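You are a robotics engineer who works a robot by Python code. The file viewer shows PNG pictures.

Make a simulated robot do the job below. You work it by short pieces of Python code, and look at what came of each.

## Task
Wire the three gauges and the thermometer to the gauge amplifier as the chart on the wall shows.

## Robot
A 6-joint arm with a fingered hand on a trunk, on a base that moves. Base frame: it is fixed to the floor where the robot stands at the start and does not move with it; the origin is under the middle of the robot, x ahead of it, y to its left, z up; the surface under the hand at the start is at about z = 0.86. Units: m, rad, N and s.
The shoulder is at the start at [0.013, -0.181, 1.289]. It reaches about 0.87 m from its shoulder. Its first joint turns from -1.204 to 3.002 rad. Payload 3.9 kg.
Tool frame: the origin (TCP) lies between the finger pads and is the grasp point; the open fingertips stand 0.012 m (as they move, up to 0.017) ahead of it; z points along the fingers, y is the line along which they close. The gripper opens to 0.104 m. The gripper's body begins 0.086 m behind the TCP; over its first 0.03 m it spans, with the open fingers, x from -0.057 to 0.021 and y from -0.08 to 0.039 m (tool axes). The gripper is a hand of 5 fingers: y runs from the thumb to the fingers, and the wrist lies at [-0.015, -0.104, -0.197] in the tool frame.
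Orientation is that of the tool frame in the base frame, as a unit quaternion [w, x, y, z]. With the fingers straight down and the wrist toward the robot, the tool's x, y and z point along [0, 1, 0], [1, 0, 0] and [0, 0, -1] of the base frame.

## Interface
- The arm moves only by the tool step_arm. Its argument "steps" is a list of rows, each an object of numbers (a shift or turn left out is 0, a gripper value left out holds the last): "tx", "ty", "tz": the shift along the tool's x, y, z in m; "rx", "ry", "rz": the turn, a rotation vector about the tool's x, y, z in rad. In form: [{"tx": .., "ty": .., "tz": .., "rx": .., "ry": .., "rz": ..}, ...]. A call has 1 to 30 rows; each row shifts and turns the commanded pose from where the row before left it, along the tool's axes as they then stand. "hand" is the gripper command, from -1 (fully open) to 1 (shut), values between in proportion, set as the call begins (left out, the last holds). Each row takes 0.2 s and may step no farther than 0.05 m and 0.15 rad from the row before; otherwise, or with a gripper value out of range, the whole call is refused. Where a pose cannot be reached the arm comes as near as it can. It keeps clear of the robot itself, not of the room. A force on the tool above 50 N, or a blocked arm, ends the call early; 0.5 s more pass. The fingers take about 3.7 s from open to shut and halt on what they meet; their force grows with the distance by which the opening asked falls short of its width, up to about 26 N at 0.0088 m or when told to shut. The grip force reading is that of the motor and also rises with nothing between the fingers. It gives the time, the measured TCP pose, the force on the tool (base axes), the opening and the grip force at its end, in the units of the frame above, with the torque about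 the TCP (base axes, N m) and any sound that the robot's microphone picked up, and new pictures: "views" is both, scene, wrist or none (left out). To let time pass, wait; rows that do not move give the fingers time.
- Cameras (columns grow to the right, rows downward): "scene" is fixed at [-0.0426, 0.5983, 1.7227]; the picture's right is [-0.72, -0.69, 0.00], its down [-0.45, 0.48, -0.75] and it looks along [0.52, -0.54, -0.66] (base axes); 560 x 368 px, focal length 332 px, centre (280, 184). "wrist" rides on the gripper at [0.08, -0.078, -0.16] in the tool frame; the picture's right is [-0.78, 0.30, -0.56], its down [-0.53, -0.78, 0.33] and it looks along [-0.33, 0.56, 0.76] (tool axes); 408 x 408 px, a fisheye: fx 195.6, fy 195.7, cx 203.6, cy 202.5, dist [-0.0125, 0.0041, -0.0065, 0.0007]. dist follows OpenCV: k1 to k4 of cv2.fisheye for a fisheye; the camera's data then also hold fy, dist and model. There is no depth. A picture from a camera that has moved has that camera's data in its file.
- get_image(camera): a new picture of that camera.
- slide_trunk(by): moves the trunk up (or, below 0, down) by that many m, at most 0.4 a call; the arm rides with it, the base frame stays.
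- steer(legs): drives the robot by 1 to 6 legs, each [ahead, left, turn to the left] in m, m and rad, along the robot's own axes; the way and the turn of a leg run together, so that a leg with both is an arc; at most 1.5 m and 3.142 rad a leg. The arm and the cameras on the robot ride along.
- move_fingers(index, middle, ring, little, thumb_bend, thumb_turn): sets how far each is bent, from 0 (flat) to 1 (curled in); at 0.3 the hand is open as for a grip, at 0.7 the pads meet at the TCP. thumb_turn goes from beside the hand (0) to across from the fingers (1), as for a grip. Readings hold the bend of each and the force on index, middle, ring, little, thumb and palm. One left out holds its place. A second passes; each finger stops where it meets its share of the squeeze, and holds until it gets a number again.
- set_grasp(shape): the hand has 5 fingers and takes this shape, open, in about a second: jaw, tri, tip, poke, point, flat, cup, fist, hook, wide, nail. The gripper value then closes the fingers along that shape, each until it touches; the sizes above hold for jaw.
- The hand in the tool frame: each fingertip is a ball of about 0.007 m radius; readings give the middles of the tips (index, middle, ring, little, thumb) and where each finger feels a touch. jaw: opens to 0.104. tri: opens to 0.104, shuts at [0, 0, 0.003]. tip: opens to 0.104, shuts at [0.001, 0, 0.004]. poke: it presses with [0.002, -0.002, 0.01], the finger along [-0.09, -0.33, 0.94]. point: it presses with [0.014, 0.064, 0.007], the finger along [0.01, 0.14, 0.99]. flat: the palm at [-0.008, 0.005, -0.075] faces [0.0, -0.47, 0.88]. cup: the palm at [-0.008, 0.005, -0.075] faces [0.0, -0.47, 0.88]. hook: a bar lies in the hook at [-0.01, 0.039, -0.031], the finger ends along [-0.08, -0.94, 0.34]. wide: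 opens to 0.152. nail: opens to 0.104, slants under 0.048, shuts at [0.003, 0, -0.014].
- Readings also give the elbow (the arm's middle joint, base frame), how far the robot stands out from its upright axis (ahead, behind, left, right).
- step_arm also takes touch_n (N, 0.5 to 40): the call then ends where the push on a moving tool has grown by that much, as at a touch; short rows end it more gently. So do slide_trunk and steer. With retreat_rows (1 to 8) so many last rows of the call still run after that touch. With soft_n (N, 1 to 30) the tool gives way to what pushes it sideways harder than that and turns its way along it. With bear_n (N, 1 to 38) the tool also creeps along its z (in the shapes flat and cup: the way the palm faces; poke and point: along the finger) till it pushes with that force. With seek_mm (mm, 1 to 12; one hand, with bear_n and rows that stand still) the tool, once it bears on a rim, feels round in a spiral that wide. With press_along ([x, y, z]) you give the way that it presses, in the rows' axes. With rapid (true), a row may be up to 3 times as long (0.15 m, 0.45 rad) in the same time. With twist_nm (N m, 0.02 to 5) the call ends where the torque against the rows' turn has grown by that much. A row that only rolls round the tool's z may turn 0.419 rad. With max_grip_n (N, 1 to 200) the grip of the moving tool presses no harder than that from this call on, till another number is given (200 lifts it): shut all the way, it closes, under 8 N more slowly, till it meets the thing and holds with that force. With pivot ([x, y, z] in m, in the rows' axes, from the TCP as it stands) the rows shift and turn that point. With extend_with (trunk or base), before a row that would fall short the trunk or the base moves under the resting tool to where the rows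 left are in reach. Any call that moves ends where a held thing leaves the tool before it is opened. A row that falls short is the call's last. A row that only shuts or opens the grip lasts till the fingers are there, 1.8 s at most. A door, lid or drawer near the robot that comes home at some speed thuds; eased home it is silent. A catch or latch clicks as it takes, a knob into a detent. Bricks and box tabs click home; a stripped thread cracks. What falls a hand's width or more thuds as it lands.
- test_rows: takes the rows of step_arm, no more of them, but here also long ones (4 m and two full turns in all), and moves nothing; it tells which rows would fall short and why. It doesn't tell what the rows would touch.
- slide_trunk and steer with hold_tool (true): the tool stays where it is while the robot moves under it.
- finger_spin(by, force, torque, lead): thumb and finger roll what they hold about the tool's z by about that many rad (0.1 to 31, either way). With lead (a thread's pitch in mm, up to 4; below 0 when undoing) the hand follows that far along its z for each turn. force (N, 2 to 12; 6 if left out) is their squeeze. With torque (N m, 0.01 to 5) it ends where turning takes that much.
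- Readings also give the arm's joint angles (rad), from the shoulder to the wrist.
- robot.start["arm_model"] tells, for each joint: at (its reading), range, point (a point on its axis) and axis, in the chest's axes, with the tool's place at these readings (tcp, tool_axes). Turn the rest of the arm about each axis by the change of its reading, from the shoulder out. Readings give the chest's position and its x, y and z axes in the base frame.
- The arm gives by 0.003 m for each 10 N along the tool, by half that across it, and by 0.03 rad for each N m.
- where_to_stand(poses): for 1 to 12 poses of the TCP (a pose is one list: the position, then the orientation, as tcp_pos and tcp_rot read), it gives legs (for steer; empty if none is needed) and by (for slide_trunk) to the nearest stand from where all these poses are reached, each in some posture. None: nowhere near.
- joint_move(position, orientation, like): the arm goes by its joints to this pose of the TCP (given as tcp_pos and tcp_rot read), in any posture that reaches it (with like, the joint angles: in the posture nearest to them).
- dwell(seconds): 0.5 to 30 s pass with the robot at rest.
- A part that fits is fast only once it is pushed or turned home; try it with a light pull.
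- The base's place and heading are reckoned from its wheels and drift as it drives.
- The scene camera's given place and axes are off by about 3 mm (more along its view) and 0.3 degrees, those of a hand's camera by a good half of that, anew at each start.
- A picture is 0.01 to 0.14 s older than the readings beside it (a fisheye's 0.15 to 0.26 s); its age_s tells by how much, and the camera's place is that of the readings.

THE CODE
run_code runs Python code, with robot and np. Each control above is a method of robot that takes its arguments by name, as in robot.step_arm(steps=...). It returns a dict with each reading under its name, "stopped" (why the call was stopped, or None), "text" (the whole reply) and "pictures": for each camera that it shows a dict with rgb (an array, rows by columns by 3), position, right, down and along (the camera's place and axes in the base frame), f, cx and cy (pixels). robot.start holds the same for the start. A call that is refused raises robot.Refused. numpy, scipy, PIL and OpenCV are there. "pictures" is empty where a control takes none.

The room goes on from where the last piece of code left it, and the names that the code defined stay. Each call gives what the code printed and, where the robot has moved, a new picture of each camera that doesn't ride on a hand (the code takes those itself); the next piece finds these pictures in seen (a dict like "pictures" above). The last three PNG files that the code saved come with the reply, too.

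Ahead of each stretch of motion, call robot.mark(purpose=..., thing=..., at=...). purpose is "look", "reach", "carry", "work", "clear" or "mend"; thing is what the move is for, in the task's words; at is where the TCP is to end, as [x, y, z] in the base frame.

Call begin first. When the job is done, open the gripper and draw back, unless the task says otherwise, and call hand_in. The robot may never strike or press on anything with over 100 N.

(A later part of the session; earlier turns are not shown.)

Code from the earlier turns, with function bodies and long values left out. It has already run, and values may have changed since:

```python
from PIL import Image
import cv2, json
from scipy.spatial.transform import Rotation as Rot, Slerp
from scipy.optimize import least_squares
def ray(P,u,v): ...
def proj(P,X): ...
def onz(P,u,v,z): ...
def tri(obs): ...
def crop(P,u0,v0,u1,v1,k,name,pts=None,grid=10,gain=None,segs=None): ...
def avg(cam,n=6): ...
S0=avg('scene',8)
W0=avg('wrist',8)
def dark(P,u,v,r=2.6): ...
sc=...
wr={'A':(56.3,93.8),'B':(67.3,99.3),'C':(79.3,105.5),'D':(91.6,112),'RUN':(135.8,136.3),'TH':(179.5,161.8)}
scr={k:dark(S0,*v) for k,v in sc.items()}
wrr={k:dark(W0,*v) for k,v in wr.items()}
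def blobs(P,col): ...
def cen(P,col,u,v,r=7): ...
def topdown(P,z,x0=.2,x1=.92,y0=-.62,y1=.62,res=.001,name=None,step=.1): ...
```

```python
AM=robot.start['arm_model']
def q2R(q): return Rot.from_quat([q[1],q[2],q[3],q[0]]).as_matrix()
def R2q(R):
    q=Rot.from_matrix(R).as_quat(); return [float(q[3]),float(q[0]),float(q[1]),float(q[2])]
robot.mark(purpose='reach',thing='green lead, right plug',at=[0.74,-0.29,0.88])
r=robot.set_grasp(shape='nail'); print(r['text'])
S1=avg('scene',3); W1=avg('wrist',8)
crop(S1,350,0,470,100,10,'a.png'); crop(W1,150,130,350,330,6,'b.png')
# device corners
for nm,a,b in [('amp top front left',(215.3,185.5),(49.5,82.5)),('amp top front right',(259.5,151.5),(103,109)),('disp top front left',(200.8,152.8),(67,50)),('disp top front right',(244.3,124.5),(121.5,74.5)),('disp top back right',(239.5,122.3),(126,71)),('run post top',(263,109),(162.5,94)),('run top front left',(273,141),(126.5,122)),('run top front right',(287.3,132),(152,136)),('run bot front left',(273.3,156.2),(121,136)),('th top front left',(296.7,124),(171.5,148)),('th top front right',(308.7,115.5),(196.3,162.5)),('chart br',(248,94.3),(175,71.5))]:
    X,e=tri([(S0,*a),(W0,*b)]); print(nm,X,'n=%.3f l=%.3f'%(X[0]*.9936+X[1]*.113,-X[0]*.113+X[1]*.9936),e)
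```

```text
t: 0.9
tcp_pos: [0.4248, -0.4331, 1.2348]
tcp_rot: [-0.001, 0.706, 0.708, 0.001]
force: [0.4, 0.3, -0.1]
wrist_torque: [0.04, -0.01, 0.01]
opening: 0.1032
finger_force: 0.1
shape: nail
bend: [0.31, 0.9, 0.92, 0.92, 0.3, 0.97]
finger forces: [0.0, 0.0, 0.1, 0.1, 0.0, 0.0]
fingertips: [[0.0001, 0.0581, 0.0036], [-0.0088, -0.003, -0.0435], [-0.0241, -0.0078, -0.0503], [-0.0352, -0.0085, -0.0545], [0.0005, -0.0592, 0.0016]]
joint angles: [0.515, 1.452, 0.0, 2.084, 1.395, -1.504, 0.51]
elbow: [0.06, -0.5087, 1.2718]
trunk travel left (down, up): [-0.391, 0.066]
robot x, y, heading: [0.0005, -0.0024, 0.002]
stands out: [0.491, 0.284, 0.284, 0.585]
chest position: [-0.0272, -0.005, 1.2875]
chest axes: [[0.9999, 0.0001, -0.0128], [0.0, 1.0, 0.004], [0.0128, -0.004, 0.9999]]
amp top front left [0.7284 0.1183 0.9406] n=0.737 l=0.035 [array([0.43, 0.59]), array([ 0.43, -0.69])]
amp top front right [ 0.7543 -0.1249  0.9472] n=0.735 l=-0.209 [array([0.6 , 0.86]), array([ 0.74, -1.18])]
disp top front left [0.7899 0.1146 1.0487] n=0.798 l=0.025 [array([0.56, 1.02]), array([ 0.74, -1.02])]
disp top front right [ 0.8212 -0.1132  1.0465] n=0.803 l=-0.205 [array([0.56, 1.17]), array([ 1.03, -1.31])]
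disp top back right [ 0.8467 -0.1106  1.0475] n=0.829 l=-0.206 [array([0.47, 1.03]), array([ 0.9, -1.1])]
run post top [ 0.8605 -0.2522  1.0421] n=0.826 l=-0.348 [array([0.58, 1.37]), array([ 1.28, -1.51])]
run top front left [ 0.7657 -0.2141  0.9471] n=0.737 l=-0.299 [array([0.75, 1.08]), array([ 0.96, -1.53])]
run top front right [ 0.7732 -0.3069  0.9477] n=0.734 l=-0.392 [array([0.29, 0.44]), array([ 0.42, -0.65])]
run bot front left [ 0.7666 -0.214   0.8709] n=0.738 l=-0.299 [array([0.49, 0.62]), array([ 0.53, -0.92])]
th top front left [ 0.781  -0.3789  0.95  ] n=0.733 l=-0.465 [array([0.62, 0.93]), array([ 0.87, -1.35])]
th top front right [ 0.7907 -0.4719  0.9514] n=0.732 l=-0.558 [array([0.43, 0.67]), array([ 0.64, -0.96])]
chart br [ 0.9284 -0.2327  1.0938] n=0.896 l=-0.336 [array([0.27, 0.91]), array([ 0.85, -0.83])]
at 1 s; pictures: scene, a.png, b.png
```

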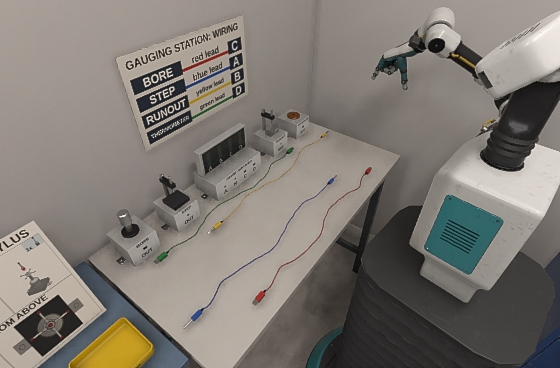

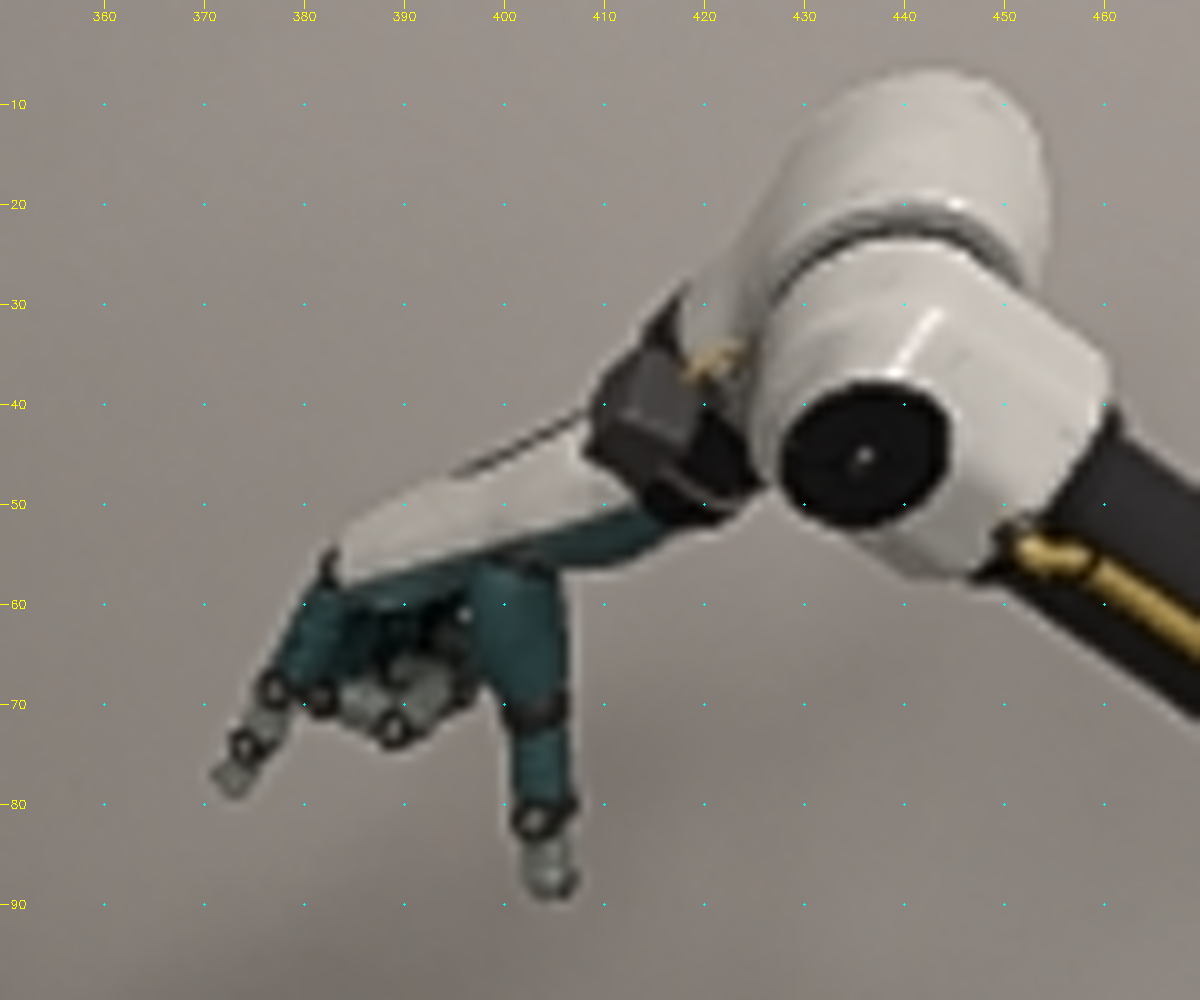

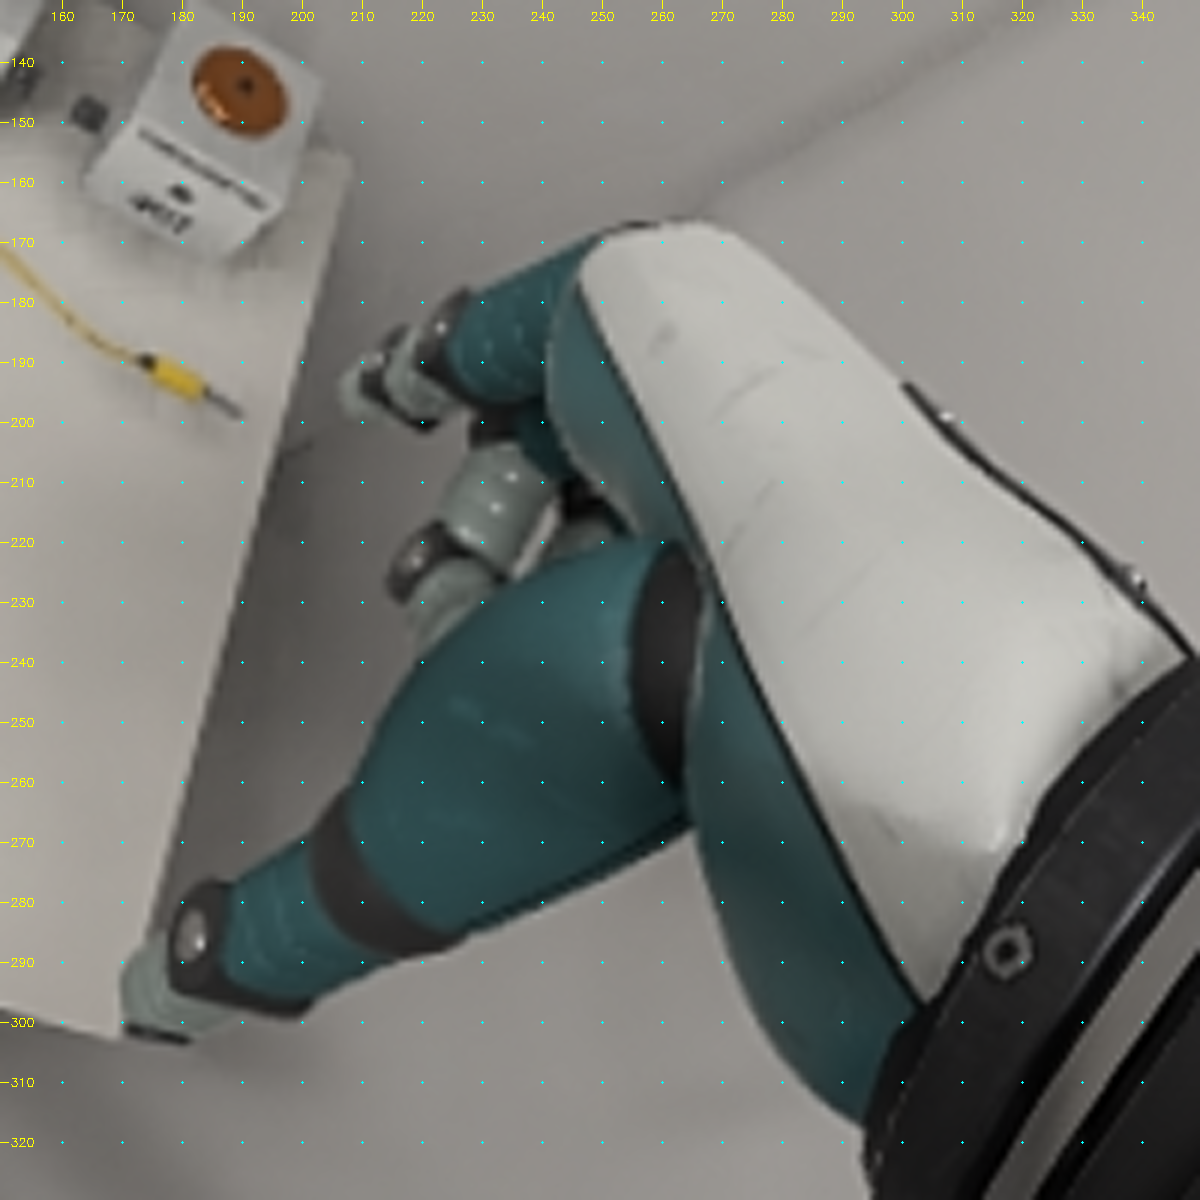

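```python
last=r
def tool(r): return np.array(r['tcp_pos']),q2R(r['tcp_rot'])
p0,R0=tool(r)
print(repr(r['tcp_rot']),repr(r['tcp_pos']),repr(W1['position'].tolist()),W1['right'].tolist())
for nm,a,b in [('idx tip',(372.9,77.5),(209.5,195)),('idx DIP',(374,74.5),(212,190)),('idx PIP',(377,68.7),(223,185)),('idx MCP',(382,59),(247,176)),('th tip',(404.5,87.7),(177,296)),('th IP',(403.5,81.3),(182.5,284)),('mid DIP',(389,72.3),(218,223))]:
    X,e=tri([(S1,*a),(W1,*b)]); print(nm,R0.T@(X-p0),e)
AT=np.array(AM['at']);PT=np.array(AM['point']);AX=np.array(AM['axis']);RG=np.array(AM['range'])
def fk(q,r=None,off=np.zeros(3),yaw=0):
    r=r or last
    Rm=np.eye(3);t=np.zeros(3);pts=[]
    for i in range(7):
        pts.append(Rm@PT[i]+t)
        if i==2: continue
        Ri=Rot.from_rotvec(AX[i]/np.linalg.norm(AX[i])*(q[i]-AT[i])).as_matrix()
        t=Rm@(PT[i]-Ri@PT[i])+t; Rm=Rm@Ri
    C=Rot.from_rotvec([0,0,yaw]).as_matrix()@np.array(r['chest axes']).T; c=np.array(r['chest position'])+off
    TA=np.array(AM['tool_axes']).T
    return C@(Rm@np.array(AM['tcp'])+t)+c, C@Rm@TA, np.array([C@p+c for p in pts])
print(fk(r['joint angles']),R0)
IDX=[0,1,3,4,5,6]
def ik(p,R,q0,off=np.zeros(3),yaw=0):
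    def f(x):
        q=np.zeros(7);q[IDX]=x; pp,RR,_=fk(q,off=off,yaw=yaw)
        return np.r_[pp-p,0.3*Rot.from_matrix(RR@R.T).as_rotvec()]
    x0=np.clip(np.array(q0)[IDX],RG[IDX,0]+1e-3,RG[IDX,1]-1e-3)
    s=least_squares(f,x0,bounds=(RG[IDX,0],RG[IDX,1]),max_nfev=60)
    q=np.zeros(7);q[IDX]=s.x; return q,np.linalg.norm(s.fun)
PHI=np.radians(6.5); N=np.array([np.cos(PHI),np.sin(PHI),0]); L=np.array([-np.sin(PHI),np.cos(PHI),0]); Z=np.array([0,0,1.])
def nl(p): return np.array([p@N,p@L,p[2]])
def xyz(n,l,z): return n*N+l*L+z*Z
def graspR(d,sgn,th):
    # plug direction d (horizontal) lies along sgn*x cos(th)+z sin(th)
    d=np.array(d,float)/np.linalg.norm(d); th=np.radians(th)
    z=-Z*np.cos(th)+d*np.sin(th); x=sgn*(d*np.cos(th)+Z*np.sin(th))
    return np.stack([x,np.cross(z,x),z],1)
SOC={'BORE':[.692,.425,.908],'STEP':[.712,.253,.908],'A':[.731,.077,.908],'B':[.7375,.0226,.908],'C':[.7437,-.032,.908],'D':[.75,-.086,.908],'RUN':[.769,-.26,.908],'TH':[.787,-.4285,.908]}
PL={'GL':[.655,.397,.873],'GR':[.74,-.288,.873],'YL':[.63,.195,.873],'YR':[.71,-.49,.873],'BL':[.42,.435,.873],'BR':[.49,-.25,.873],'RL':[.337,.28,.873],'RR':[.42,-.403,.873]}
q0=r['joint angles']
for k,p in SOC.items():
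    for sgn,th in [(-1,40),(1,0),(1,20)]:
        R=graspR(N,sgn,th); q,e=ik(np.array(p)-.02*N+.01*R[:,2],R,q0); print(k,sgn,th,q,round(e,3),fk(q)[2][3])
for k,p in PL.items():
    for sgn,th in ([(-1,40),(1,0)] if k[1]=='R' else [(1,0),(1,20),(-1,40)]):
        R=graspR(L if k[1]=='L' else -L,sgn,th); q,e=ik(np.array(p)+.01*R[:,2],R,q0); print(k,sgn,th,q,round(e,3),fk(q)[2][3])
```

```text
[-0.001, 0.706, 0.708, 0.001] [0.4248, -0.4331, 1.2348] [0.3476, -0.3514, 1.3929] [0.2952, -0.7771, 0.5558]
idx tip [ 0.0102  0.0556 -0.0045] [array([1.16, 1.34]), array([ 2.57, -5.  ])]
idx DIP [ 0.0157  0.0514 -0.0182] [array([1.04, 1.33]), array([ 2.75, -4.96])]
idx PIP [ 0.0172  0.0444 -0.0407] [array([0.9 , 1.37]), array([ 3.19, -5.05])]
idx MCP [ 0.0174  0.0344 -0.0753] [array([0.64, 1.57]), array([ 4.5 , -5.35])]
th tip [ 0.0103 -0.0598 -0.0092] [array([0.67, 0.01]), array([-0.24, -2.5 ])]
th IP [ 0.0202 -0.0536 -0.0323] [array([0.24, 0.02]), array([-0.03, -1.11])]
mid DIP [ 0.0127  0.003  -0.0416] [array([0.72, 0.57]), array([ 1.33, -3.64])]
(array([ 0.4235, -0.4271,  1.2361]), array([[ 0.0007,  1.    ,  0.001 ],
       [ 1.    , -0.0006, -0.002 ],
       [-0.002 ,  0.001 , -1.    ]]), array([[ 0.0125, -0.1114,  1.2881],
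       [ 0.0125, -0.1811,  1.2881],
       [ 0.0181, -0.2797,  1.2778],
       [ 0.0575, -0.5098,  1.2681],
       [ 0.1432, -0.4883,  1.3181],
       [ 0.3188, -0.4417,  1.4333],
       [ 0.3519, -0.4418,  1.3894]])) [[-0.0028  1.     -0.    ]
 [ 1.      0.0028  0.0028]
 [ 0.0028  0.     -1.    ]]
BORE -1 40 [ 1.172  -0.4014  0.      0.0349  1.3535 -0.663  -2.6197] 0.23 [ 0.3037 -0.0518  1.1936]
BORE 1 0 [ 1.241  -0.4014  0.      0.0983 -0.0547 -1.141   1.7585] 0.419 [ 0.3095 -0.0518  1.2139]
BORE 1 20 [ 1.1818 -0.4014  0.      0.0577 -0.2142 -0.7877  1.8141] 0.41 [ 0.3046 -0.0518  1.1964]
STEP -1 40 [ 1.1886 -0.4014  0.      0.123   0.8865 -0.6523 -2.1946] 0.093 [ 0.3053 -0.0518  1.1984]
STEP 1 0 [ 1.2406 -0.4014  0.      0.0596 -0.3567 -1.1707  1.872 ] 0.28 [ 0.3095 -0.0518  1.2137]
STEP 1 20 [ 1.1174 -0.4014  0.      0.0349 -0.731  -0.7865  2.1611] 0.265 [ 0.2981 -0.0518  1.1778]
A -1 40 [ 1.1369 -0.2933  0.      0.2871  0.6457 -0.7947 -2.0128] 0.013 [ 0.3112 -0.0854  1.1782]
A 1 0 [ 1.2215 -0.4014  0.      0.0349 -0.646  -1.2509  1.9825] 0.147 [ 0.308  -0.0518  1.2081]
A 1 20 [ 1.1393 -0.4014  0.      0.0349 -0.8833 -1.0134  2.259 ] 0.119 [ 0.3005 -0.0518  1.1841]
B -1 40 [ 1.1416 -0.2051  0.      0.3009  0.7192 -0.8664 -2.0832] 0.009 [ 0.3182 -0.1137  1.1765]
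B 1 0 [ 1.213  -0.4014  0.      0.0349 -0.7201 -1.2865  2.0073] 0.114 [ 0.3074 -0.0518  1.2056]
B 1 20 [ 1.1428 -0.4014  0.      0.0349 -0.9254 -1.0778  2.2817] 0.078 [ 0.3008 -0.0518  1.1851]
C -1 40 [ 1.1442 -0.1169  0.      0.3132  0.7851 -0.9335 -2.1476] 0.009 [ 0.3227 -0.1425  1.1753]
C 1 0 [ 1.2015 -0.3983  0.      0.0439 -0.7832 -1.3245  2.0211] 0.095 [ 0.3068 -0.0527  1.202 ]
C 1 20 [ 1.1453 -0.3996  0.      0.0349 -0.9623 -1.1364  2.2994] 0.052 [ 0.3013 -0.0523  1.1857]
D -1 40 [ 1.1451 -0.0317  0.      0.3236  0.8422 -0.9927 -2.2049] 0.014 [ 0.3247 -0.1706  1.1747]
D 1 0 [ 1.2057 -0.3274  0.      0.0457 -0.773  -1.2962  1.9652] 0.086 [ 0.3149 -0.0747  1.2002]
D 1 20 [ 1.1535 -0.3261  0.      0.0349 -0.9364 -1.0988  2.2453] 0.043 [ 0.31   -0.0751  1.1845]
RUN -1 40 [ 1.1405  0.219   0.      0.347   0.977  -1.1281 -2.3532] 0.051 [ 0.3172 -0.253   1.1766]
RUN 1 0 [ 1.2119 -0.0915  0.      0.0536 -0.728  -1.1643  1.7817] 0.082 [ 0.3305 -0.1509  1.1962]
RUN 1 20 [ 1.1698 -0.0783  0.      0.0388 -0.8335 -0.937   2.0515] 0.038 [ 0.3267 -0.1552  1.1827]
TH -1 40 [ 1.1307  0.4177  0.      0.359   1.0504 -1.1774 -2.4568] 0.116 [ 0.2976 -0.3154  1.1826]
TH 1 0 [ 1.2053  0.1308  0.      0.0649 -0.6689 -0.9941  1.6133] 0.11 [ 0.3285 -0.2243  1.1946]
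TH 1 20 [ 1.1636  0.1545  0.      0.0607 -0.7026 -0.7572  1.8461] 0.069 [ 0.3233 -0.232   1.182 ]
GL 1 0 [ 1.0794 -0.4014  0.      0.1001  2.8623  0.3767 -2.7624] 0.215 [ 0.2937 -0.0518  1.167 ]
GL 1 20 [ 1.0596 -0.4014  0.      0.0349  2.8623  0.1927 -2.5391] 0.197 [ 0.2913 -0.0518  1.1615]
GL -1 40 [ 1.1775 -0.4014  0.      0.1192  0.858  -1.4186  3.002 ] 0.284 [ 0.3042 -0.0518  1.1952]
GR -1 40 [ 1.0684 -0.0206  0.      0.0349 -1.1121 -0.5119  0.4934] 0.026 [ 0.3152 -0.1743  1.151 ]
GR 1 0 [ 1.2277 -0.0011  0.      0.1672 -0.1022 -1.6686  3.    ] 0.181 [ 0.3332 -0.1808  1.2008]
YL 1 0 [ 1.1371 -0.4014  0.      0.0395 -0.0698 -0.5294  0.1979] 0.132 [ 0.3003 -0.0518  1.1835]
YL 1 20 [ 1.1478 -0.4014  0.      0.0349  0.3288 -0.4905  0.0352] 0.079 [ 0.3013 -0.0518  1.1865]
YL -1 40 [ 1.2315 -0.3876  0.      0.0678  0.6261 -1.5394  3.002 ] 0.161 [ 0.3105 -0.056   1.2104]
YR -1 40 [ 1.05    0.2539  0.      0.069  -0.7028 -0.3058  0.061 ] 0.033 [ 0.3036 -0.2643  1.1509]
YR 1 0 [ 1.2052  0.2358  0.      0.1588 -0.1619 -1.5931  2.7665] 0.192 [ 0.3226 -0.2584  1.197 ]
BL 1 0 [ 0.8484 -0.4014  0.      0.0349  2.8623  0.1429 -2.7907] 0.295 [ 0.2586 -0.0518  1.1059]
BL 1 20 [ 0.7234 -0.4014  0.      0.0349  2.326  -0.3693 -2.0869] 0.27 [ 0.2339 -0.0518  1.0766]
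BL -1 40 [ 1.0555 -0.4014  0.      0.0645  0.9631 -1.5597  3.002 ] 0.265 [ 0.2908 -0.0518  1.1604]
BR -1 40 [ 0.1194 -0.2379  0.      1.6378 -0.7822 -0.9901 -0.2506] 0.0 [ 0.0765 -0.1031  0.9714]
BR 1 0 [ 1.0547 -0.0196  0.      0.3047 -0.0754 -2.0071  3.002 ] 0.017 [ 0.3133 -0.1746  1.1469]
RL 1 0 [ 0.1244 -0.4014  0.      1.4194  0.3804 -1.0764 -0.3963] 0.309 [ 0.0762 -0.0518  0.9886]
RL 1 20 [ 0.0813 -0.4014  0.      1.4122  0.6102 -1.0594 -0.3801] 0.255 [ 0.0632 -0.0518  0.9861]
RL -1 40 [ 1.0288 -0.4014  0.      0.0349  0.8084 -1.6807  3.002 ] 0.154 [ 0.2873 -0.0518  1.153 ]
RR -1 40 [-0.1132  0.282   0.      1.8757 -0.3287 -1.0404 -0.1495] 0.0 [ 0.0022 -0.2732  0.9689]
RR 1 0 [ 0.9585  0.243   0.      0.3784 -0.0759 -2.0071  2.7786] 0.036 [ 0.2905 -0.2608  1.1243]
at 1 s; pictures: none, as the robot has not moved
```

```python
def pose(p,R): return [float(v) for v in p]+R2q(R)
def ps(k,sgn,th):
    R=graspR(N,sgn,th); return np.array(SOC[k])-.015*N+.01*R[:,2],R
def pp(k,sgn,th):
    R=graspR(L if k[1]=='L' else -L,sgn,th); return np.array(PL[k])+.01*R[:,2],R
for a,b,sgn,th in [('GR','TH',-1,40),('YR','RUN',-1,40),('GL','D',1,0),('GL','D',1,25),('YL','B',1,25),('BR','A',-1,40),('BL','STEP',1,25),('RR','C',-1,40),('RL','BORE',1,25)]:
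    for ll in ([pose(*pp(a,sgn,th))],[pose(*ps(b,sgn,th))],[pose(*pp(a,sgn,th)),pose(*ps(b,sgn,th))]):
        o=robot.where_to_stand(poses=ll); print(a,b,th,o['text'].replace('\n',' | ') if o else o)
topdown(S1,0.0,x0=-.6,x1=1.,y0=-1.2,y1=.7,res=.002,name='a.png',step=.2)
topdown(W1,0.0,x0=-.6,x1=1.,y0=-1.2,y1=.7,res=.002,name='b.png',step=.2)
crop(S1,280,120,560,368,5,'c.png',gain=(0,150),grid=20)
```

```text
GR TH 40 legs: [[0.075, 0.0, 0.0]] | by: -0.2
GR TH 40 legs: [[0.15, -0.15, 0.0]] | by: -0.2
GR TH 40 legs: [[0.225, -0.075, 0.0]] | by: -0.2
YR RUN 40 legs: [[0.075, 0.0, 0.0]] | by: -0.2
YR RUN 40 legs: [[0.15, -0.075, 0.0]] | by: -0.1
YR RUN 40 legs: [[0.15, -0.075, 0.0]] | by: -0.1
GL D 0 legs: [[0.075, 0.15, 0.0], [0.0, 0.0, 0.524]] | by: -0.2
GL D 0 legs: [[0.075, 0.075, 0.0], [0.0, 0.0, 0.524]] | by: -0.2
GL D 0 legs: [[0.075, 0.15, 0.0], [0.0, 0.0, 0.524]] | by: -0.2
GL D 25 legs: [[0.075, 0.0, 0.0], [0.0, 0.0, 0.524]] | by: -0.3
GL D 25 legs: [[0.075, 0.075, 0.0]] | by: -0.2
GL D 25 legs: [[0.0, 0.075, 0.0], [0.0, 0.0, 0.524]] | by: -0.3
YL B 25 legs: [[0.0, 0.0, 0.524]] | by: -0.1
YL B 25 legs: [[0.075, 0.15, 0.0]] | by: -0.2
YL B 25 legs: [[0.075, 0.075, 0.0], [0.0, 0.0, 0.524]] | by: -0.1
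BR A 40 legs: [] | by: 0.0
BR A 40 legs: [[0.075, 0.0, 0.0]] | by: -0.2
BR A 40 legs: [[0.075, 0.075, 0.0]] | by: -0.1
BL STEP 25 legs: [[0.0, 0.0, 1.047]] | by: 0.0
BL STEP 25 legs: [[0.075, 0.15, 0.0], [0.0, 0.0, 0.524]] | by: -0.2
BL STEP 25 legs: [[0.075, 0.15, 0.0], [0.0, 0.0, 1.047]] | by: 0.0
RR C 40 legs: [] | by: 0.0
RR C 40 legs: [[0.075, 0.0, 0.0]] | by: -0.2
RR C 40 legs: [[0.15, -0.075, 0.0], [0.0, 0.0, 0.262]] | by: 0.0
RL BORE 25 legs: [[-0.075, 0.225, 0.0], [0.0, 0.0, 0.262]] | by: 0.0
RL BORE 25 legs: [[0.0, 0.6, 0.0]] | by: -0.2
RL BORE 25 legs: [[0.0, 0.15, 0.0], [0.0, 0.0, 1.571]] | by: 0.0
at 1 s; pictures: scene, a.png, b.png, c.png
```

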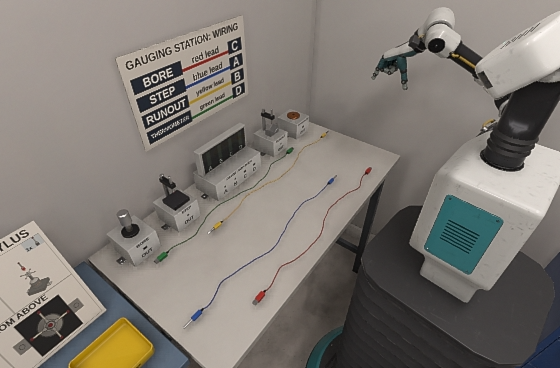

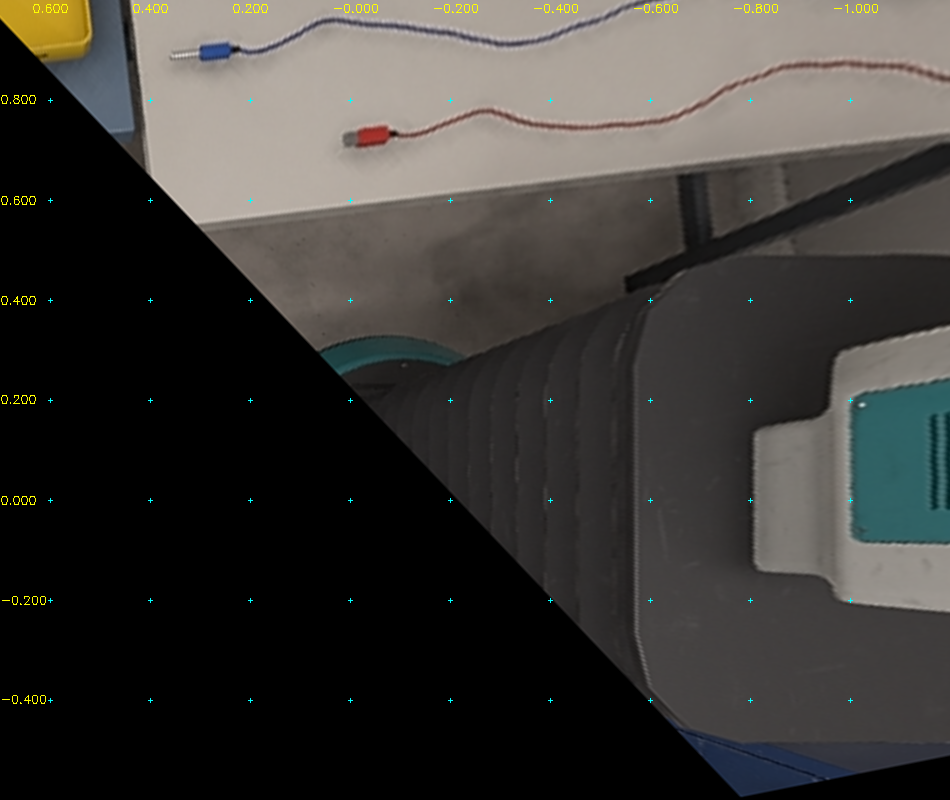

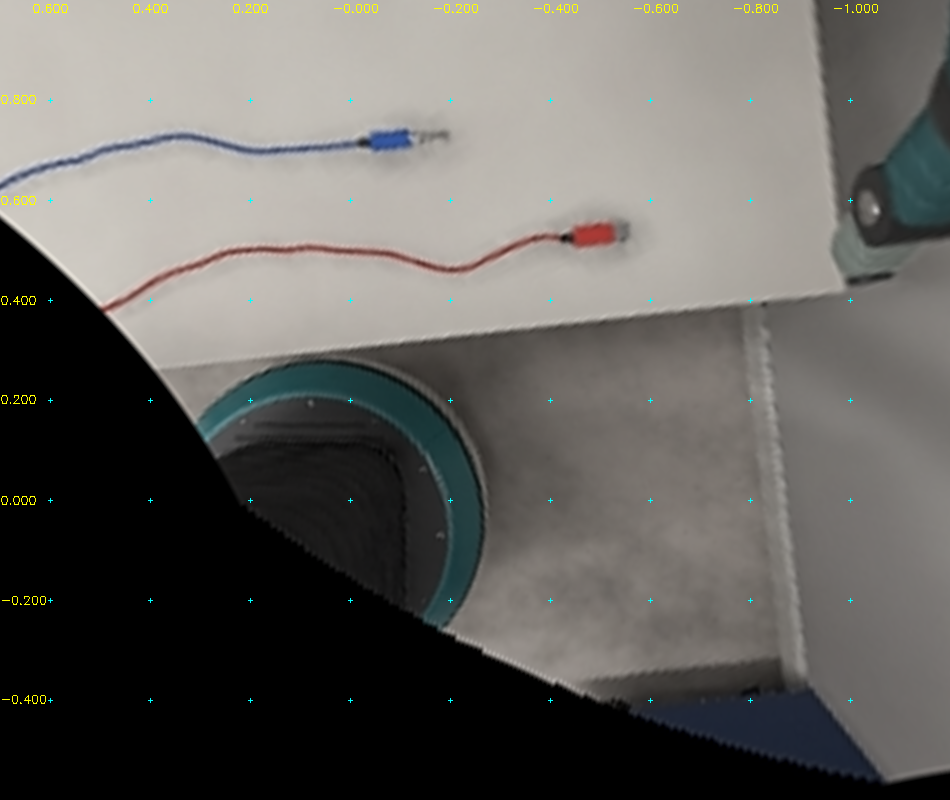

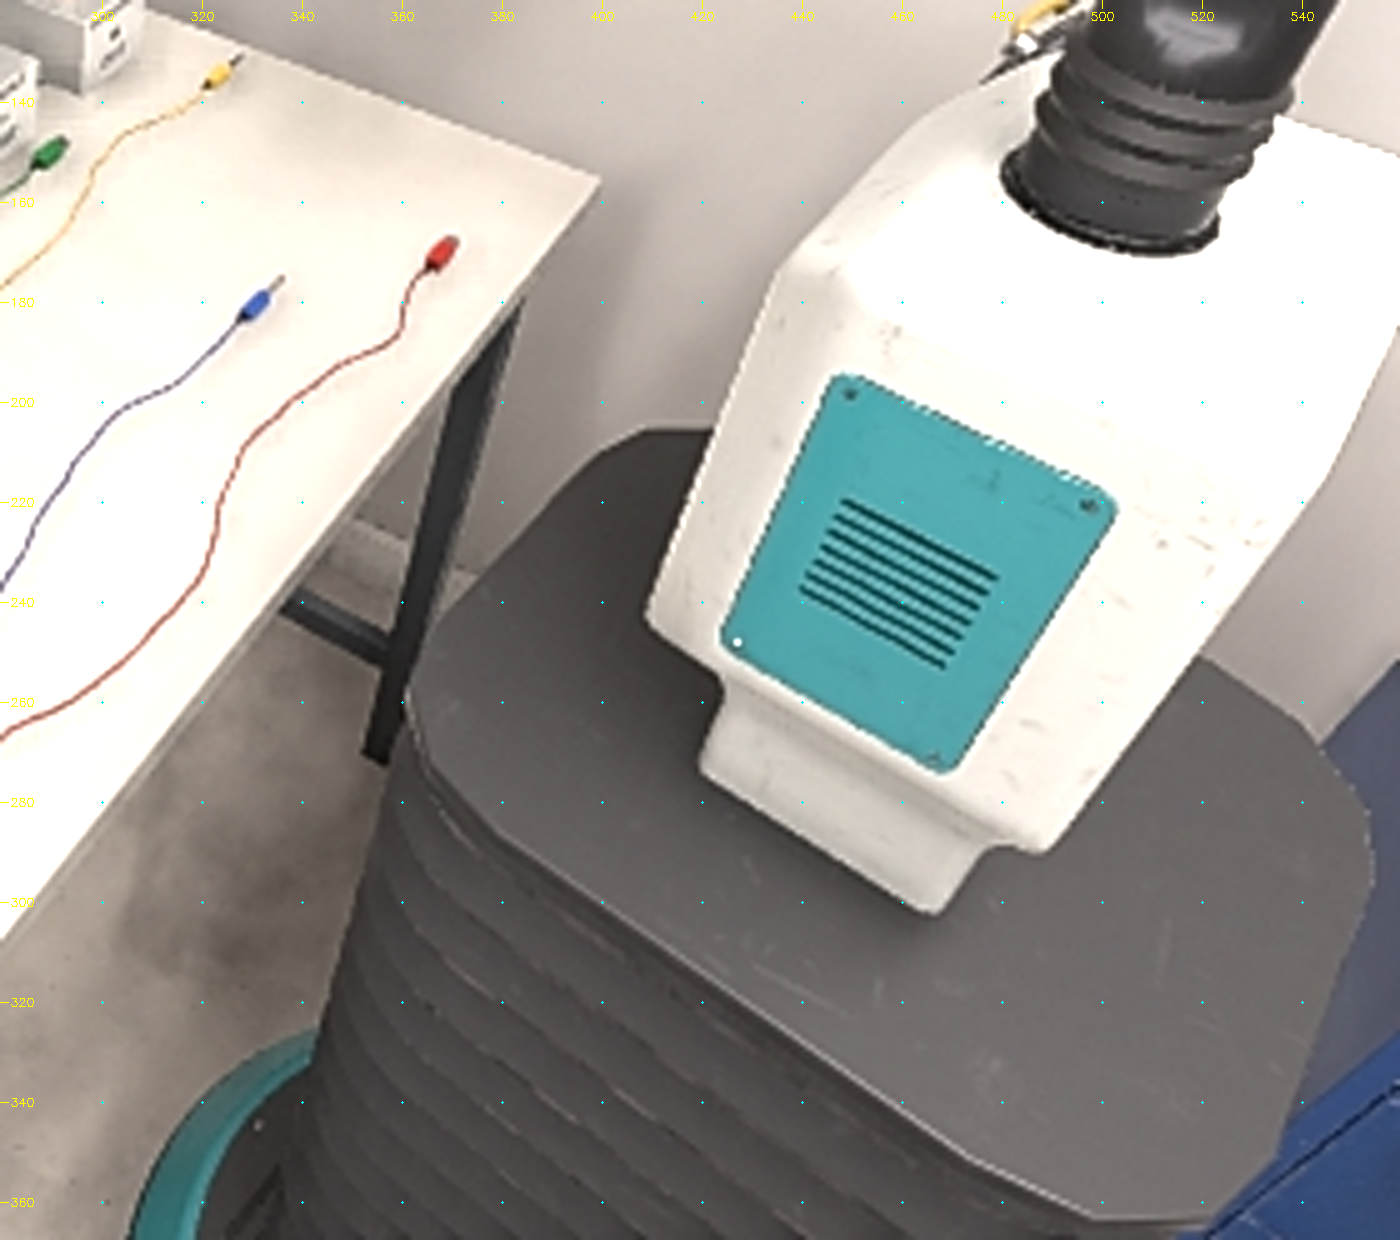

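```python
pl=[(408.6,205.2),(398,211),(367,244),(361,258),(364.5,271.5),(379,286.5),(474,351.5),(498,362.8),(519,363.5),(536,347),(554.3,296.5),(553,282),(540,264),(519,251)]
for z in [1.04,1.07,1.1]:
    Q=np.array([onz(S1,*p,z) for p in pl]); print(z,Q[:,0].min(),Q[:,0].max(),Q[:,1].min(),Q[:,1].max())
Q=np.array([onz(S1,*p,1.06) for p in pl]);print(Q)
print(nl(onz(S1,355,272,0)), nl(onz(S1,384,180,.84)))
for p in [(399.5,155.5),(235,366),(88,259),(203,366)]: print(nl(onz(S1,*p,.868)))
```

```text
1.04 -0.2181768152591439 0.16872486545777324 -0.1958793423553068 0.13731112089468533
1.07 -0.21046141397340445 0.15943858163803806 -0.16098058701524642 0.15756843211946853
1.1 -0.202746012687665 0.15015229781830286 -0.12608183167518605 0.17782574334425166
[[ 0.1521 -0.1327  1.06  ]
 [ 0.1625 -0.0915  1.06  ]
 [ 0.162   0.0665  1.06  ]
 [ 0.1493  0.113   1.06  ]
 [ 0.1222  0.1397  1.06  ]
 [ 0.0772  0.1508  1.06  ]
 [-0.1289  0.1481  1.06  ]
 [-0.169   0.138   1.06  ]
 [-0.198   0.1123  1.06  ]
 [-0.2129  0.0566  1.06  ]
 [-0.213  -0.0914  1.06  ]
 [-0.2023 -0.1307  1.06  ]
 [-0.1682 -0.1652  1.06  ]
 [-0.1208 -0.1726  1.06  ]]
[ 0.3604 -0.596   0.    ] [ 0.307  -0.4785  0.84  ]
[ 0.3121 -0.6378  0.868 ]
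[0.2988 0.4166 0.868 ]
[0.8748 0.4634 0.868 ]
[0.3602 0.463  0.868 ]
at 1 s; pictures: none, as the robot has not moved
```

```python
import time, itertools
AXn=AX/np.maximum(np.linalg.norm(AX,axis=1,keepdims=True),1e-9); TA=np.array(AM['tool_axes']).T; TC=np.array(AM['tcp'])
C0=np.array(robot.start['chest axes']).T; c0=np.array(robot.start['chest position'])-np.r_[robot.start['robot x, y, heading'][:2],0]
KK=[np.array([[0,-a[2],a[1]],[a[2],0,-a[0]],[-a[1],a[0],0]]) for a in AXn]
def fkb(Q):
    n=len(Q); Rm=np.tile(np.eye(3),(n,1,1)); t=np.zeros((n,3)); P=[];A=[]
    for i in IDX:
        P.append(Rm@PT[i]+t); A.append(Rm@AXn[i]); a=(Q[:,i]-AT[i])[:,None,None]
        Ri=np.eye(3)+np.sin(a)*KK[i]+(1-np.cos(a))*(KK[i]@KK[i])
        t=np.einsum('nij,nj->ni',Rm,PT[i]-Ri@PT[i])+t; Rm=Rm@Ri
    return Rm@TC+t,Rm@TA,np.stack(P,1),np.stack(A,1)
def ikb(p,R,ST,seed,it=40):
    # ST rows: n,l,heading(rel. table),trunk
    ST=np.atleast_2d(ST); n=len(ST)
    Rz=Rot.from_rotvec(np.outer(ST[:,2]+PHI,Z)).as_matrix(); C=Rz@C0
    c=np.outer(ST[:,0],N)+np.outer(ST[:,1],L)+np.outer(ST[:,3],Z)+Rz@c0
    pc=np.einsum('nji,nj->ni',C,p-c); Rc=np.transpose(C,(0,2,1))@R
    Q=np.tile(np.array(seed,float),(n,1)) if np.ndim(seed)==1 else np.array(seed,float).copy()
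    for _ in range(it):
        x,Rm,P,A=fkb(Q)
        e=np.concatenate([pc-x,.3*Rot.from_matrix(Rc@np.transpose(Rm,(0,2,1))).as_rotvec()],1)
        J=np.concatenate([np.cross(A,x[:,None]-P),.3*A],2).transpose(0,2,1)
        JT=J.transpose(0,2,1)
        dq=np.linalg.solve(JT@J+2e-4*np.eye(6),JT@e[...,None])[...,0]
        dq*=np.minimum(1,.3/np.maximum(np.abs(dq).max(1,keepdims=True),1e-9))
        Q[:,IDX]=np.clip(Q[:,IDX]+dq,RG[IDX,0]+[0,0,.3,0,0,0],RG[IDX,1])
    Pw=np.einsum('nij,nkj->nki',C,P)+c[:,None]
    return Q,np.linalg.norm(e,axis=1),Pw
def margin(Q,e,Pw):
    m=np.min([ (Q[:,1]+.4)*2,(Q[:,3]-.45)*.7,2.0-np.abs(Q[:,5]),(np.abs(Q[:,5])-.1),3.0-np.abs(Q[:,6]),2.86-np.abs(Q[:,4]),2.5-Q[:,3],(Pw[:,2,2]-.96)*6],0)
    return np.where(e<.002,m,-1)
G=[]
for h in np.radians([-30,-15,0,15,30,45,60,75]):
    nmax=.30-.025-(.085*(np.cos(h)+abs(np.sin(h)))+.075)
    for n in [nmax,nmax-.08]:
        for l in np.arange(-.3,.21,.05):
            for tz in [0,-.06,-.12,-.18]: G.append([n,l,h,tz])
G=np.array(G)
def seedfor(R):
    y=R[:,1]; a=np.arctan2(y@L,y@N)
    return [.7,0,0,1.2,0,-1.,-a]
MG={}
t0=time.time()
def mg(key):
    if key not in MG:
        p,R=(pp if key[0] in PL else ps)(*key); MG[key]=ikb(p,R,G,seedfor(R))
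    return margin(*MG[key])
for a,b,sgn,th in [('GR','TH',-1,40),('YR','RUN',-1,40),('YR','RUN',1,20),('GL','D',1,0),('GL','D',1,20),('YL','B',1,20),('BR','A',-1,40),('BR','A',1,20),('BL','STEP',1,20),('RR','C',-1,40),('RR','C',1,20),('RL','BORE',1,20),('TH','TH',1,20),('RUN','RUN',1,20)]:
    m=np.minimum(mg((a,sgn,th)),mg((b,sgn,th))); o=np.argsort(-m)[:3]
    print(a,b,sgn,th,(m>.1).sum())
    for i in o: print('    ',G[i],round(m[i],2),MG[(a,sgn,th)][0][i].round(2),MG[(b,sgn,th)][0][i].round(2))
print(time.time()-t0)
```

```text
GR TH -1 40 27
     [ 0.0039 -0.2     0.5236  0.    ] 0.36 [ 0.5   0.26  0.    1.02 -0.64 -1.18  0.35] [ 0.26  1.05  0.    1.01  1.78 -0.97 -2.05]
     [ 0.0039 -0.25    0.5236  0.    ] 0.34 [ 0.57  0.17  0.    0.94 -0.74 -1.19  0.4 ] [ 0.21  1.01  0.    1.19  1.66 -0.88 -1.86]
     [ 0.0959 -0.3     0.2618  0.    ] 0.3 [ 0.5  -0.25  0.    1.03 -1.08 -1.18  0.35] [ 0.26  0.63  0.    1.59  1.16 -1.07 -1.61]
YR RUN -1 40 80
     [ 0.0039 -0.1     0.5236 -0.06  ] 0.65 [-0.28  1.15  0.    1.44  0.2  -0.99  0.63] [ 0.16  1.11  0.    1.38  1.63 -0.86 -1.65]
     [ 0.0039 -0.15    0.5236  0.    ] 0.61 [-0.05  0.83  0.    1.32 -0.07 -1.02  0.47] [ 0.24  0.88  0.    1.34  1.39 -0.88 -1.65]
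     [ 0.0839 -0.2     0.5236  0.    ] 0.58 [-0.34  0.86  0.    1.71 -0.13 -1.23  0.69] [-0.11  0.94  0.    1.78  1.16 -0.68 -1.23]
YR RUN 1 20 0
     [ 0.0839 -0.3    -0.5236  0.    ] -1.0 [ 1.56 -0.4   0.    0.33 -0.51 -1.64  3.  ] [ 0.72 -0.4   0.    0.49 -1.41 -1.43  2.07]
     [ 0.0839 -0.3    -0.5236 -0.06  ] -1.0 [ 1.63 -0.4   0.    0.33 -0.45 -1.72  3.  ] [ 0.65 -0.4   0.    0.79 -1.52 -1.54  1.81]
     [ 0.0839 -0.3    -0.5236 -0.12  ] -1.0 [ 1.72 -0.4   0.    0.33 -0.4  -1.8   3.  ] [ 0.68 -0.4   0.    0.93 -1.59 -1.64  1.66]
GL D 1 0 16
     [0.0039 0.05   1.0472 0.    ] 0.34 [ 0.65  0.28  0.    0.94 -0.3  -1.2   0.97] [-0.5   1.41  0.    1.32  1.1  -1.52  2.47]
     [-0.0002  0.15    0.7854  0.    ] 0.28 [ 0.65  0.14  0.    1.   -0.33 -1.16  0.79] [ 0.42  0.88  0.    0.85  0.17 -1.65  1.82]
     [0.0839 0.2    0.5236 0.    ] 0.23 [ 0.5  -0.17  0.    1.27 -0.51 -1.21  0.61] [ 0.39  0.71  0.    1.15  0.02 -1.77  1.74]
GL D 1 20 25
     [-0.0002  0.1     0.7854  0.    ] 0.41 [ 0.61  0.16  0.    1.05 -0.1  -0.96  0.89] [ 0.07  0.91  0.    1.31  0.2  -1.59  2.29]
     [0.0039 0.2    0.5236 0.    ] 0.36 [ 0.63  0.03  0.    1.07 -0.04 -0.97  0.64] [ 0.49  0.67  0.    0.96 -0.13 -1.38  1.93]
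     [-0.0002  0.15    0.7854  0.    ] 0.35 [ 0.5   0.25  0.    1.22  0.01 -1.02  0.86] [-0.09  1.05  0.    1.3   0.37 -1.48  2.36]
YL B 1 20 35
     [-0.0002  0.2     0.7854  0.    ] 0.39 [-0.4   1.04  0.    1.75  0.43 -0.68  1.4 ] [ 0.1   0.89  0.    1.31  0.17 -1.61  2.28]
     [-0.0002  0.15    0.7854  0.    ] 0.32 [-0.17  0.82  0.    1.74  0.39 -0.89  1.19] [ 0.24  0.75  0.    1.28  0.01 -1.68  2.23]
     [-0.0002  0.1     0.7854  0.    ] 0.28 [-0.    0.62  0.    1.71  0.29 -1.02  1.06] [ 0.36  0.62  0.    1.22 -0.14 -1.72  2.2 ]
BR A -1 40 38
     [0.0159 0.15   0.2618 0.    ] 0.52 [-0.51  0.9   0.    1.86 -0.19 -1.09  0.67] [ 0.61  0.38  0.    1.19  0.96 -1.14 -1.76]
     [0.0159 0.2    0.2618 0.    ] 0.48 [-0.69  1.15  0.    1.78 -0.13 -0.94  0.95] [ 0.62  0.48  0.    1.13  1.08 -1.15 -1.83]
     [0.0039 0.05   0.5236 0.    ] 0.45 [-0.81  1.03  0.    2.05 -0.2  -1.36  1.11] [ 0.4   0.53  0.    1.42  0.91 -0.99 -1.44]
BR A 1 20 0
     [ 0.0839 -0.3    -0.5236  0.    ] -1.0 [ 0.28 -0.4   0.    0.95 -1.43 -2.01  3.  ] [ 0.43 -0.4   0.    0.36 -1.96 -1.96  2.21]
     [ 0.0839 -0.3    -0.5236 -0.06  ] -1.0 [ 0.27 -0.4   0.    1.1  -1.72 -2.01  2.86] [ 0.34 -0.4   0.    0.57 -2.2  -1.95  1.96]
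     [ 0.0839 -0.3    -0.5236 -0.12  ] -1.0 [ 0.34 -0.4   0.    1.15 -1.89 -2.01  2.64] [ 0.29 -0.4   0.    0.69 -2.36 -1.9   1.72]
BL STEP 1 20 2
     [ 0.0159 -0.05    1.309   0.    ] 0.12 [ 0.31  0.03  0.    1.47 -0.53 -1.31  1.44] [ 0.73  0.53  0.    0.7  -0.25 -1.82  2.54]
     [-0.0002  0.15    0.7854  0.    ] 0.1 [ 0.11 -0.31  0.    1.75 -0.54 -1.15  0.87] [ 0.77  0.25  0.    0.77 -0.53 -1.67  2.27]
     [0.0039 0.05   1.0472 0.    ] 0.08 [ 0.21 -0.15  0.    1.62 -0.57 -1.23  1.18] [ 0.74  0.39  0.    0.77 -0.4  -1.77  2.4 ]
RR C -1 40 42
     [ 0.0959  0.15   -0.2618 -0.06  ] 0.41 [-0.3   0.94  0.    1.91  0.12 -0.86  0.09] [ 0.88  0.01  0.    1.03  0.81 -1.44 -1.99]
     [ 0.0159 -0.05    0.2618  0.    ] 0.38 [-0.73  0.77  0.    2.12 -0.4  -1.22  0.75] [ 0.64  0.19  0.    1.21  0.74 -1.12 -1.68]
     [ 0.0159 -0.1     0.2618  0.    ] 0.35 [-0.56  0.43  0.    2.14 -0.53 -1.25  0.42] [ 0.67  0.08  0.    1.17  0.63 -1.09 -1.65]
RR C 1 20 0
     [0.0159 0.2    0.2618 0.    ] 0.08 [ 0.26  0.92  0.    0.83  0.42 -1.89  2.92] [ 0.81  0.25  0.    0.71 -0.53 -1.3   1.88]
     [ 0.0959  0.2    -0.2618  0.    ] 0.05 [ 0.79  0.38  0.    0.57 -0.34 -1.79  2.66] [ 0.9  -0.27  0.    0.52 -0.87 -1.17  1.86]
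     [ 0.0959  0.15   -0.2618  0.    ] 0.03 [ 0.63  0.33  0.    0.9  -0.33 -1.97  2.68] [ 0.88 -0.35  0.    0.52 -0.94 -1.21  1.91]
RL BORE 1 20 1
     [0.0159 0.15   1.309  0.    ] 0.1 [-0.89  0.05  0.    2.4  -0.6  -1.1   1.64] [ 0.6   0.59  0.    0.88 -0.17 -1.89  2.53]
     [0.0039 0.2    1.0472 0.    ] 0.1 [-0.81  0.08  0.    2.4  -0.45 -1.04  1.36] [ 0.83  0.35  0.    0.63 -0.44 -1.72  2.43]
     [0.0159 0.2    1.309  0.    ] 0.03 [-1.13  0.21  0.    2.4  -0.66 -0.99  1.93] [ 0.38  0.7   0.    1.13  0.02 -1.97  2.58]
TH TH 1 20 125
     [ 0.0839 -0.05    0.5236  0.    ] 0.65 [-0.14  1.06  0.    1.38  0.35 -1.34  2.22] [-0.14  1.06  0.    1.38  0.35 -1.34  2.22]
     [-0.0002 -0.15    0.7854  0.    ] 0.58 [-0.26  1.18  0.    1.29  0.53 -1.34  2.42] [-0.26  1.18  0.    1.29  0.53 -1.34  2.42]
     [-0.0002 -0.1     0.7854  0.    ] 0.54 [-0.45  1.3   0.    1.22  0.68 -1.17  2.46] [-0.45  1.3   0.    1.22  0.68 -1.17  2.46]
RUN RUN 1 20 149
     [0.0839 0.1    0.5236 0.    ] 0.6 [-0.09  1.01  0.    1.4   0.3  -1.4   2.21] [-0.09  1.01  0.    1.4   0.3  -1.4   2.21]
     [0.0839 0.15   0.5236 0.    ] 0.6 [-0.17  1.11  0.    1.31  0.41 -1.26  2.2 ] [-0.17  1.11  0.    1.31  0.41 -1.26  2.2 ]
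     [-0.0002  0.05    0.7854  0.    ] 0.56 [-0.36  1.25  0.    1.24  0.61 -1.24  2.44] [-0.36  1.25  0.    1.24  0.61 -1.24  2.44]
3.74759578704834
at 1 s; pictures: none, as the robot has not moved
```

```python
def Rz(a): return Rot.from_rotvec([0,0,np.radians(a)]).as_matrix()
def mkgrid(hs,ls,tzs=(0,-.05,-.1),dn=(0,.03,.06,.1)):
    G=[]
    for h in np.radians(hs):
        nmax=.30-.03-(.085*(np.cos(h)+abs(np.sin(h)))+.075)
        for d in dn:
            for l in ls:
                if np.hypot(.34-(nmax-d),max(.39-l,0))<.32: continue
                for tz in tzs: G.append([nmax-d,l,h,tz])
    return np.array(G)
def best(poses,G,k=6):
    res=[ikb(p,R,G,seedfor(R)) for p,R in poses]; M=np.array([margin(*x) for x in res]); m=M.min(0)
    for i in np.argsort(-m)[:k]: print(G[i],M[:,i].round(2))
    i=np.argmax(m)
    for x in res: print('   ',x[0][i].round(2),'elbow',nl(x[2][i,2]).round(3),'wrist',nl(x[2][i,4]).round(3))
P_=[pp('GR',-1,42),(pp('GR',-1,42)[0],Rz(30)@pp('GR',-1,42)[1]),ps('TH',-1,42),pp('YR',-1,42),ps('RUN',-1,42)]
best(P_,mkgrid([15,20,25,30,35,40],np.arange(-.3,-.05,.025)))
```

```text
[-0.0248 -0.225   0.6981  0.    ] [0.38 0.33 0.36 0.65 0.55]
[ 0.0166 -0.15    0.6109  0.    ] [0.3  0.38 0.3  0.69 0.46]
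[-0.0248 -0.25    0.6981  0.    ] [0.35 0.29 0.43 0.62 0.59]
[ 0.0166 -0.175   0.6109  0.    ] [0.29 0.31 0.38 0.71 0.5 ]
[ 0.0152 -0.225   0.6981  0.    ] [0.28 0.29 0.53 0.78 0.36]
[-0.0234 -0.2     0.6109  0.    ] [0.34 0.3  0.28 0.58 0.62]
    [ 0.46  0.41  0.    0.99 -0.56 -1.22  0.44] elbow [ 0.306 -0.353  1.028] wrist [ 0.598 -0.256  1.022]
    [ 0.16  0.56  0.    1.36 -0.23 -0.94  0.09] elbow [ 0.266 -0.443  1.014] wrist [ 0.552 -0.324  1.022]
    [-0.07  1.26  0.    0.97  2.26 -0.76 -2.21] elbow [ 0.318 -0.582  1.184] wrist [ 0.604 -0.619  1.057]
    [-0.17  0.9   0.    1.38 -0.06 -1.15  0.67] elbow [ 0.259 -0.558  1.08 ] wrist [ 0.545 -0.453  1.022]
    [ 0.06  0.99  0.    1.41  1.37 -0.65 -1.46] elbow [ 0.307 -0.542  1.108] wrist [ 0.605 -0.45   1.057]
at 1 s; pictures: none, as the robot has not moved
```

```python
def brief(r):
    global last
    last=r; p,R=tool(r)
    print('t',r['t'],'stop',r['stopped'],'nl',nl(p),'F(nlz)',nl(np.array(r['force'])).round(1),'T',nl(np.array(r['wrist_torque'])).round(2),'open',r['opening'],'ff',r['finger_force'],r['finger forces'],'idx',r['fingertips'][0],'th',r['fingertips'][4],'q',r['joint angles'])
    for k in r:
        if k not in robot.start: print('   ',k,':',r[k])
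    return r
def leg_to(n,l,hdeg):
    x,y,h=last['robot x, y, heading']; d=Rz(-np.degrees(h))@(xyz(n,l,0)-[x,y,0]); t=np.radians(hdeg)+PHI-h
    V=np.array([[np.sin(t),-(1-np.cos(t))],[1-np.cos(t),np.sin(t)]])/t if abs(t)>1e-4 else np.eye(2)
    a=np.linalg.solve(V,d[:2]); return [float(a[0]),float(a[1]),float(t)]
lg=leg_to(.01,-.2,36); print(lg)
robot.mark(purpose='reach',thing='green lead, right plug',at=[0.74,-0.29,0.88])
r=brief(robot.steer(legs=[lg])); print(r['text'])
W2=avg('wrist',10); crop(W2,0,0,408,408,3,'a.png',grid=20)
```

```text
[-0.04199054686450254, -0.19797981571516493, 0.7397649320975901]
t 3.4 stop None nl [ 0.6108 -0.2813  1.2354] F(nlz) [0.3 0.2 0. ] T [-0.01  0.02  0.01] open 0.104 ff 0.1 [0.1, 0.0, 0.1, 0.1, 0.1, 0.0] idx [0.0006, 0.0579, 0.0011] th [0.0003, -0.0607, 0.002] q [0.517, 1.45, 0.0, 2.087, 1.395, -1.508, 0.511]
t: 3.4
tcp_pos: [0.6387, -0.2103, 1.2354]
tcp_rot: [0.0, 0.391, 0.92, 0.0]
force: [0.3, 0.2, 0.0]
wrist_torque: [-0.01, 0.02, 0.01]
opening: 0.104
finger_force: 0.1
shape: nail
bend: [0.3, 0.93, 0.95, 0.96, 0.3, 0.97]
finger forces: [0.1, 0.0, 0.1, 0.1, 0.1, 0.0]
fingertips: [[0.0006, 0.0579, 0.0011], [-0.0085, -0.0035, -0.0467], [-0.0246, -0.0074, -0.0551], [-0.0371, -0.0075, -0.0605], [0.0003, -0.0607, 0.002]]
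joint angles: [0.517, 1.45, 0.0, 2.087, 1.395, -1.508, 0.511]
elbow: [0.4316, -0.5231, 1.2689]
trunk travel left (down, up): [-0.391, 0.066]
robot x, y, heading: [0.0342, -0.1943, 0.769]
stands out: [0.492, 0.288, 0.293, 0.584]
chest position: [0.0178, -0.2158, 1.289]
chest axes: [[0.7207, 0.6931, -0.0127], [-0.6931, 0.7208, 0.0028], [0.0111, 0.0068, 0.9999]]
at 3 s; pictures: scene, a.png
```

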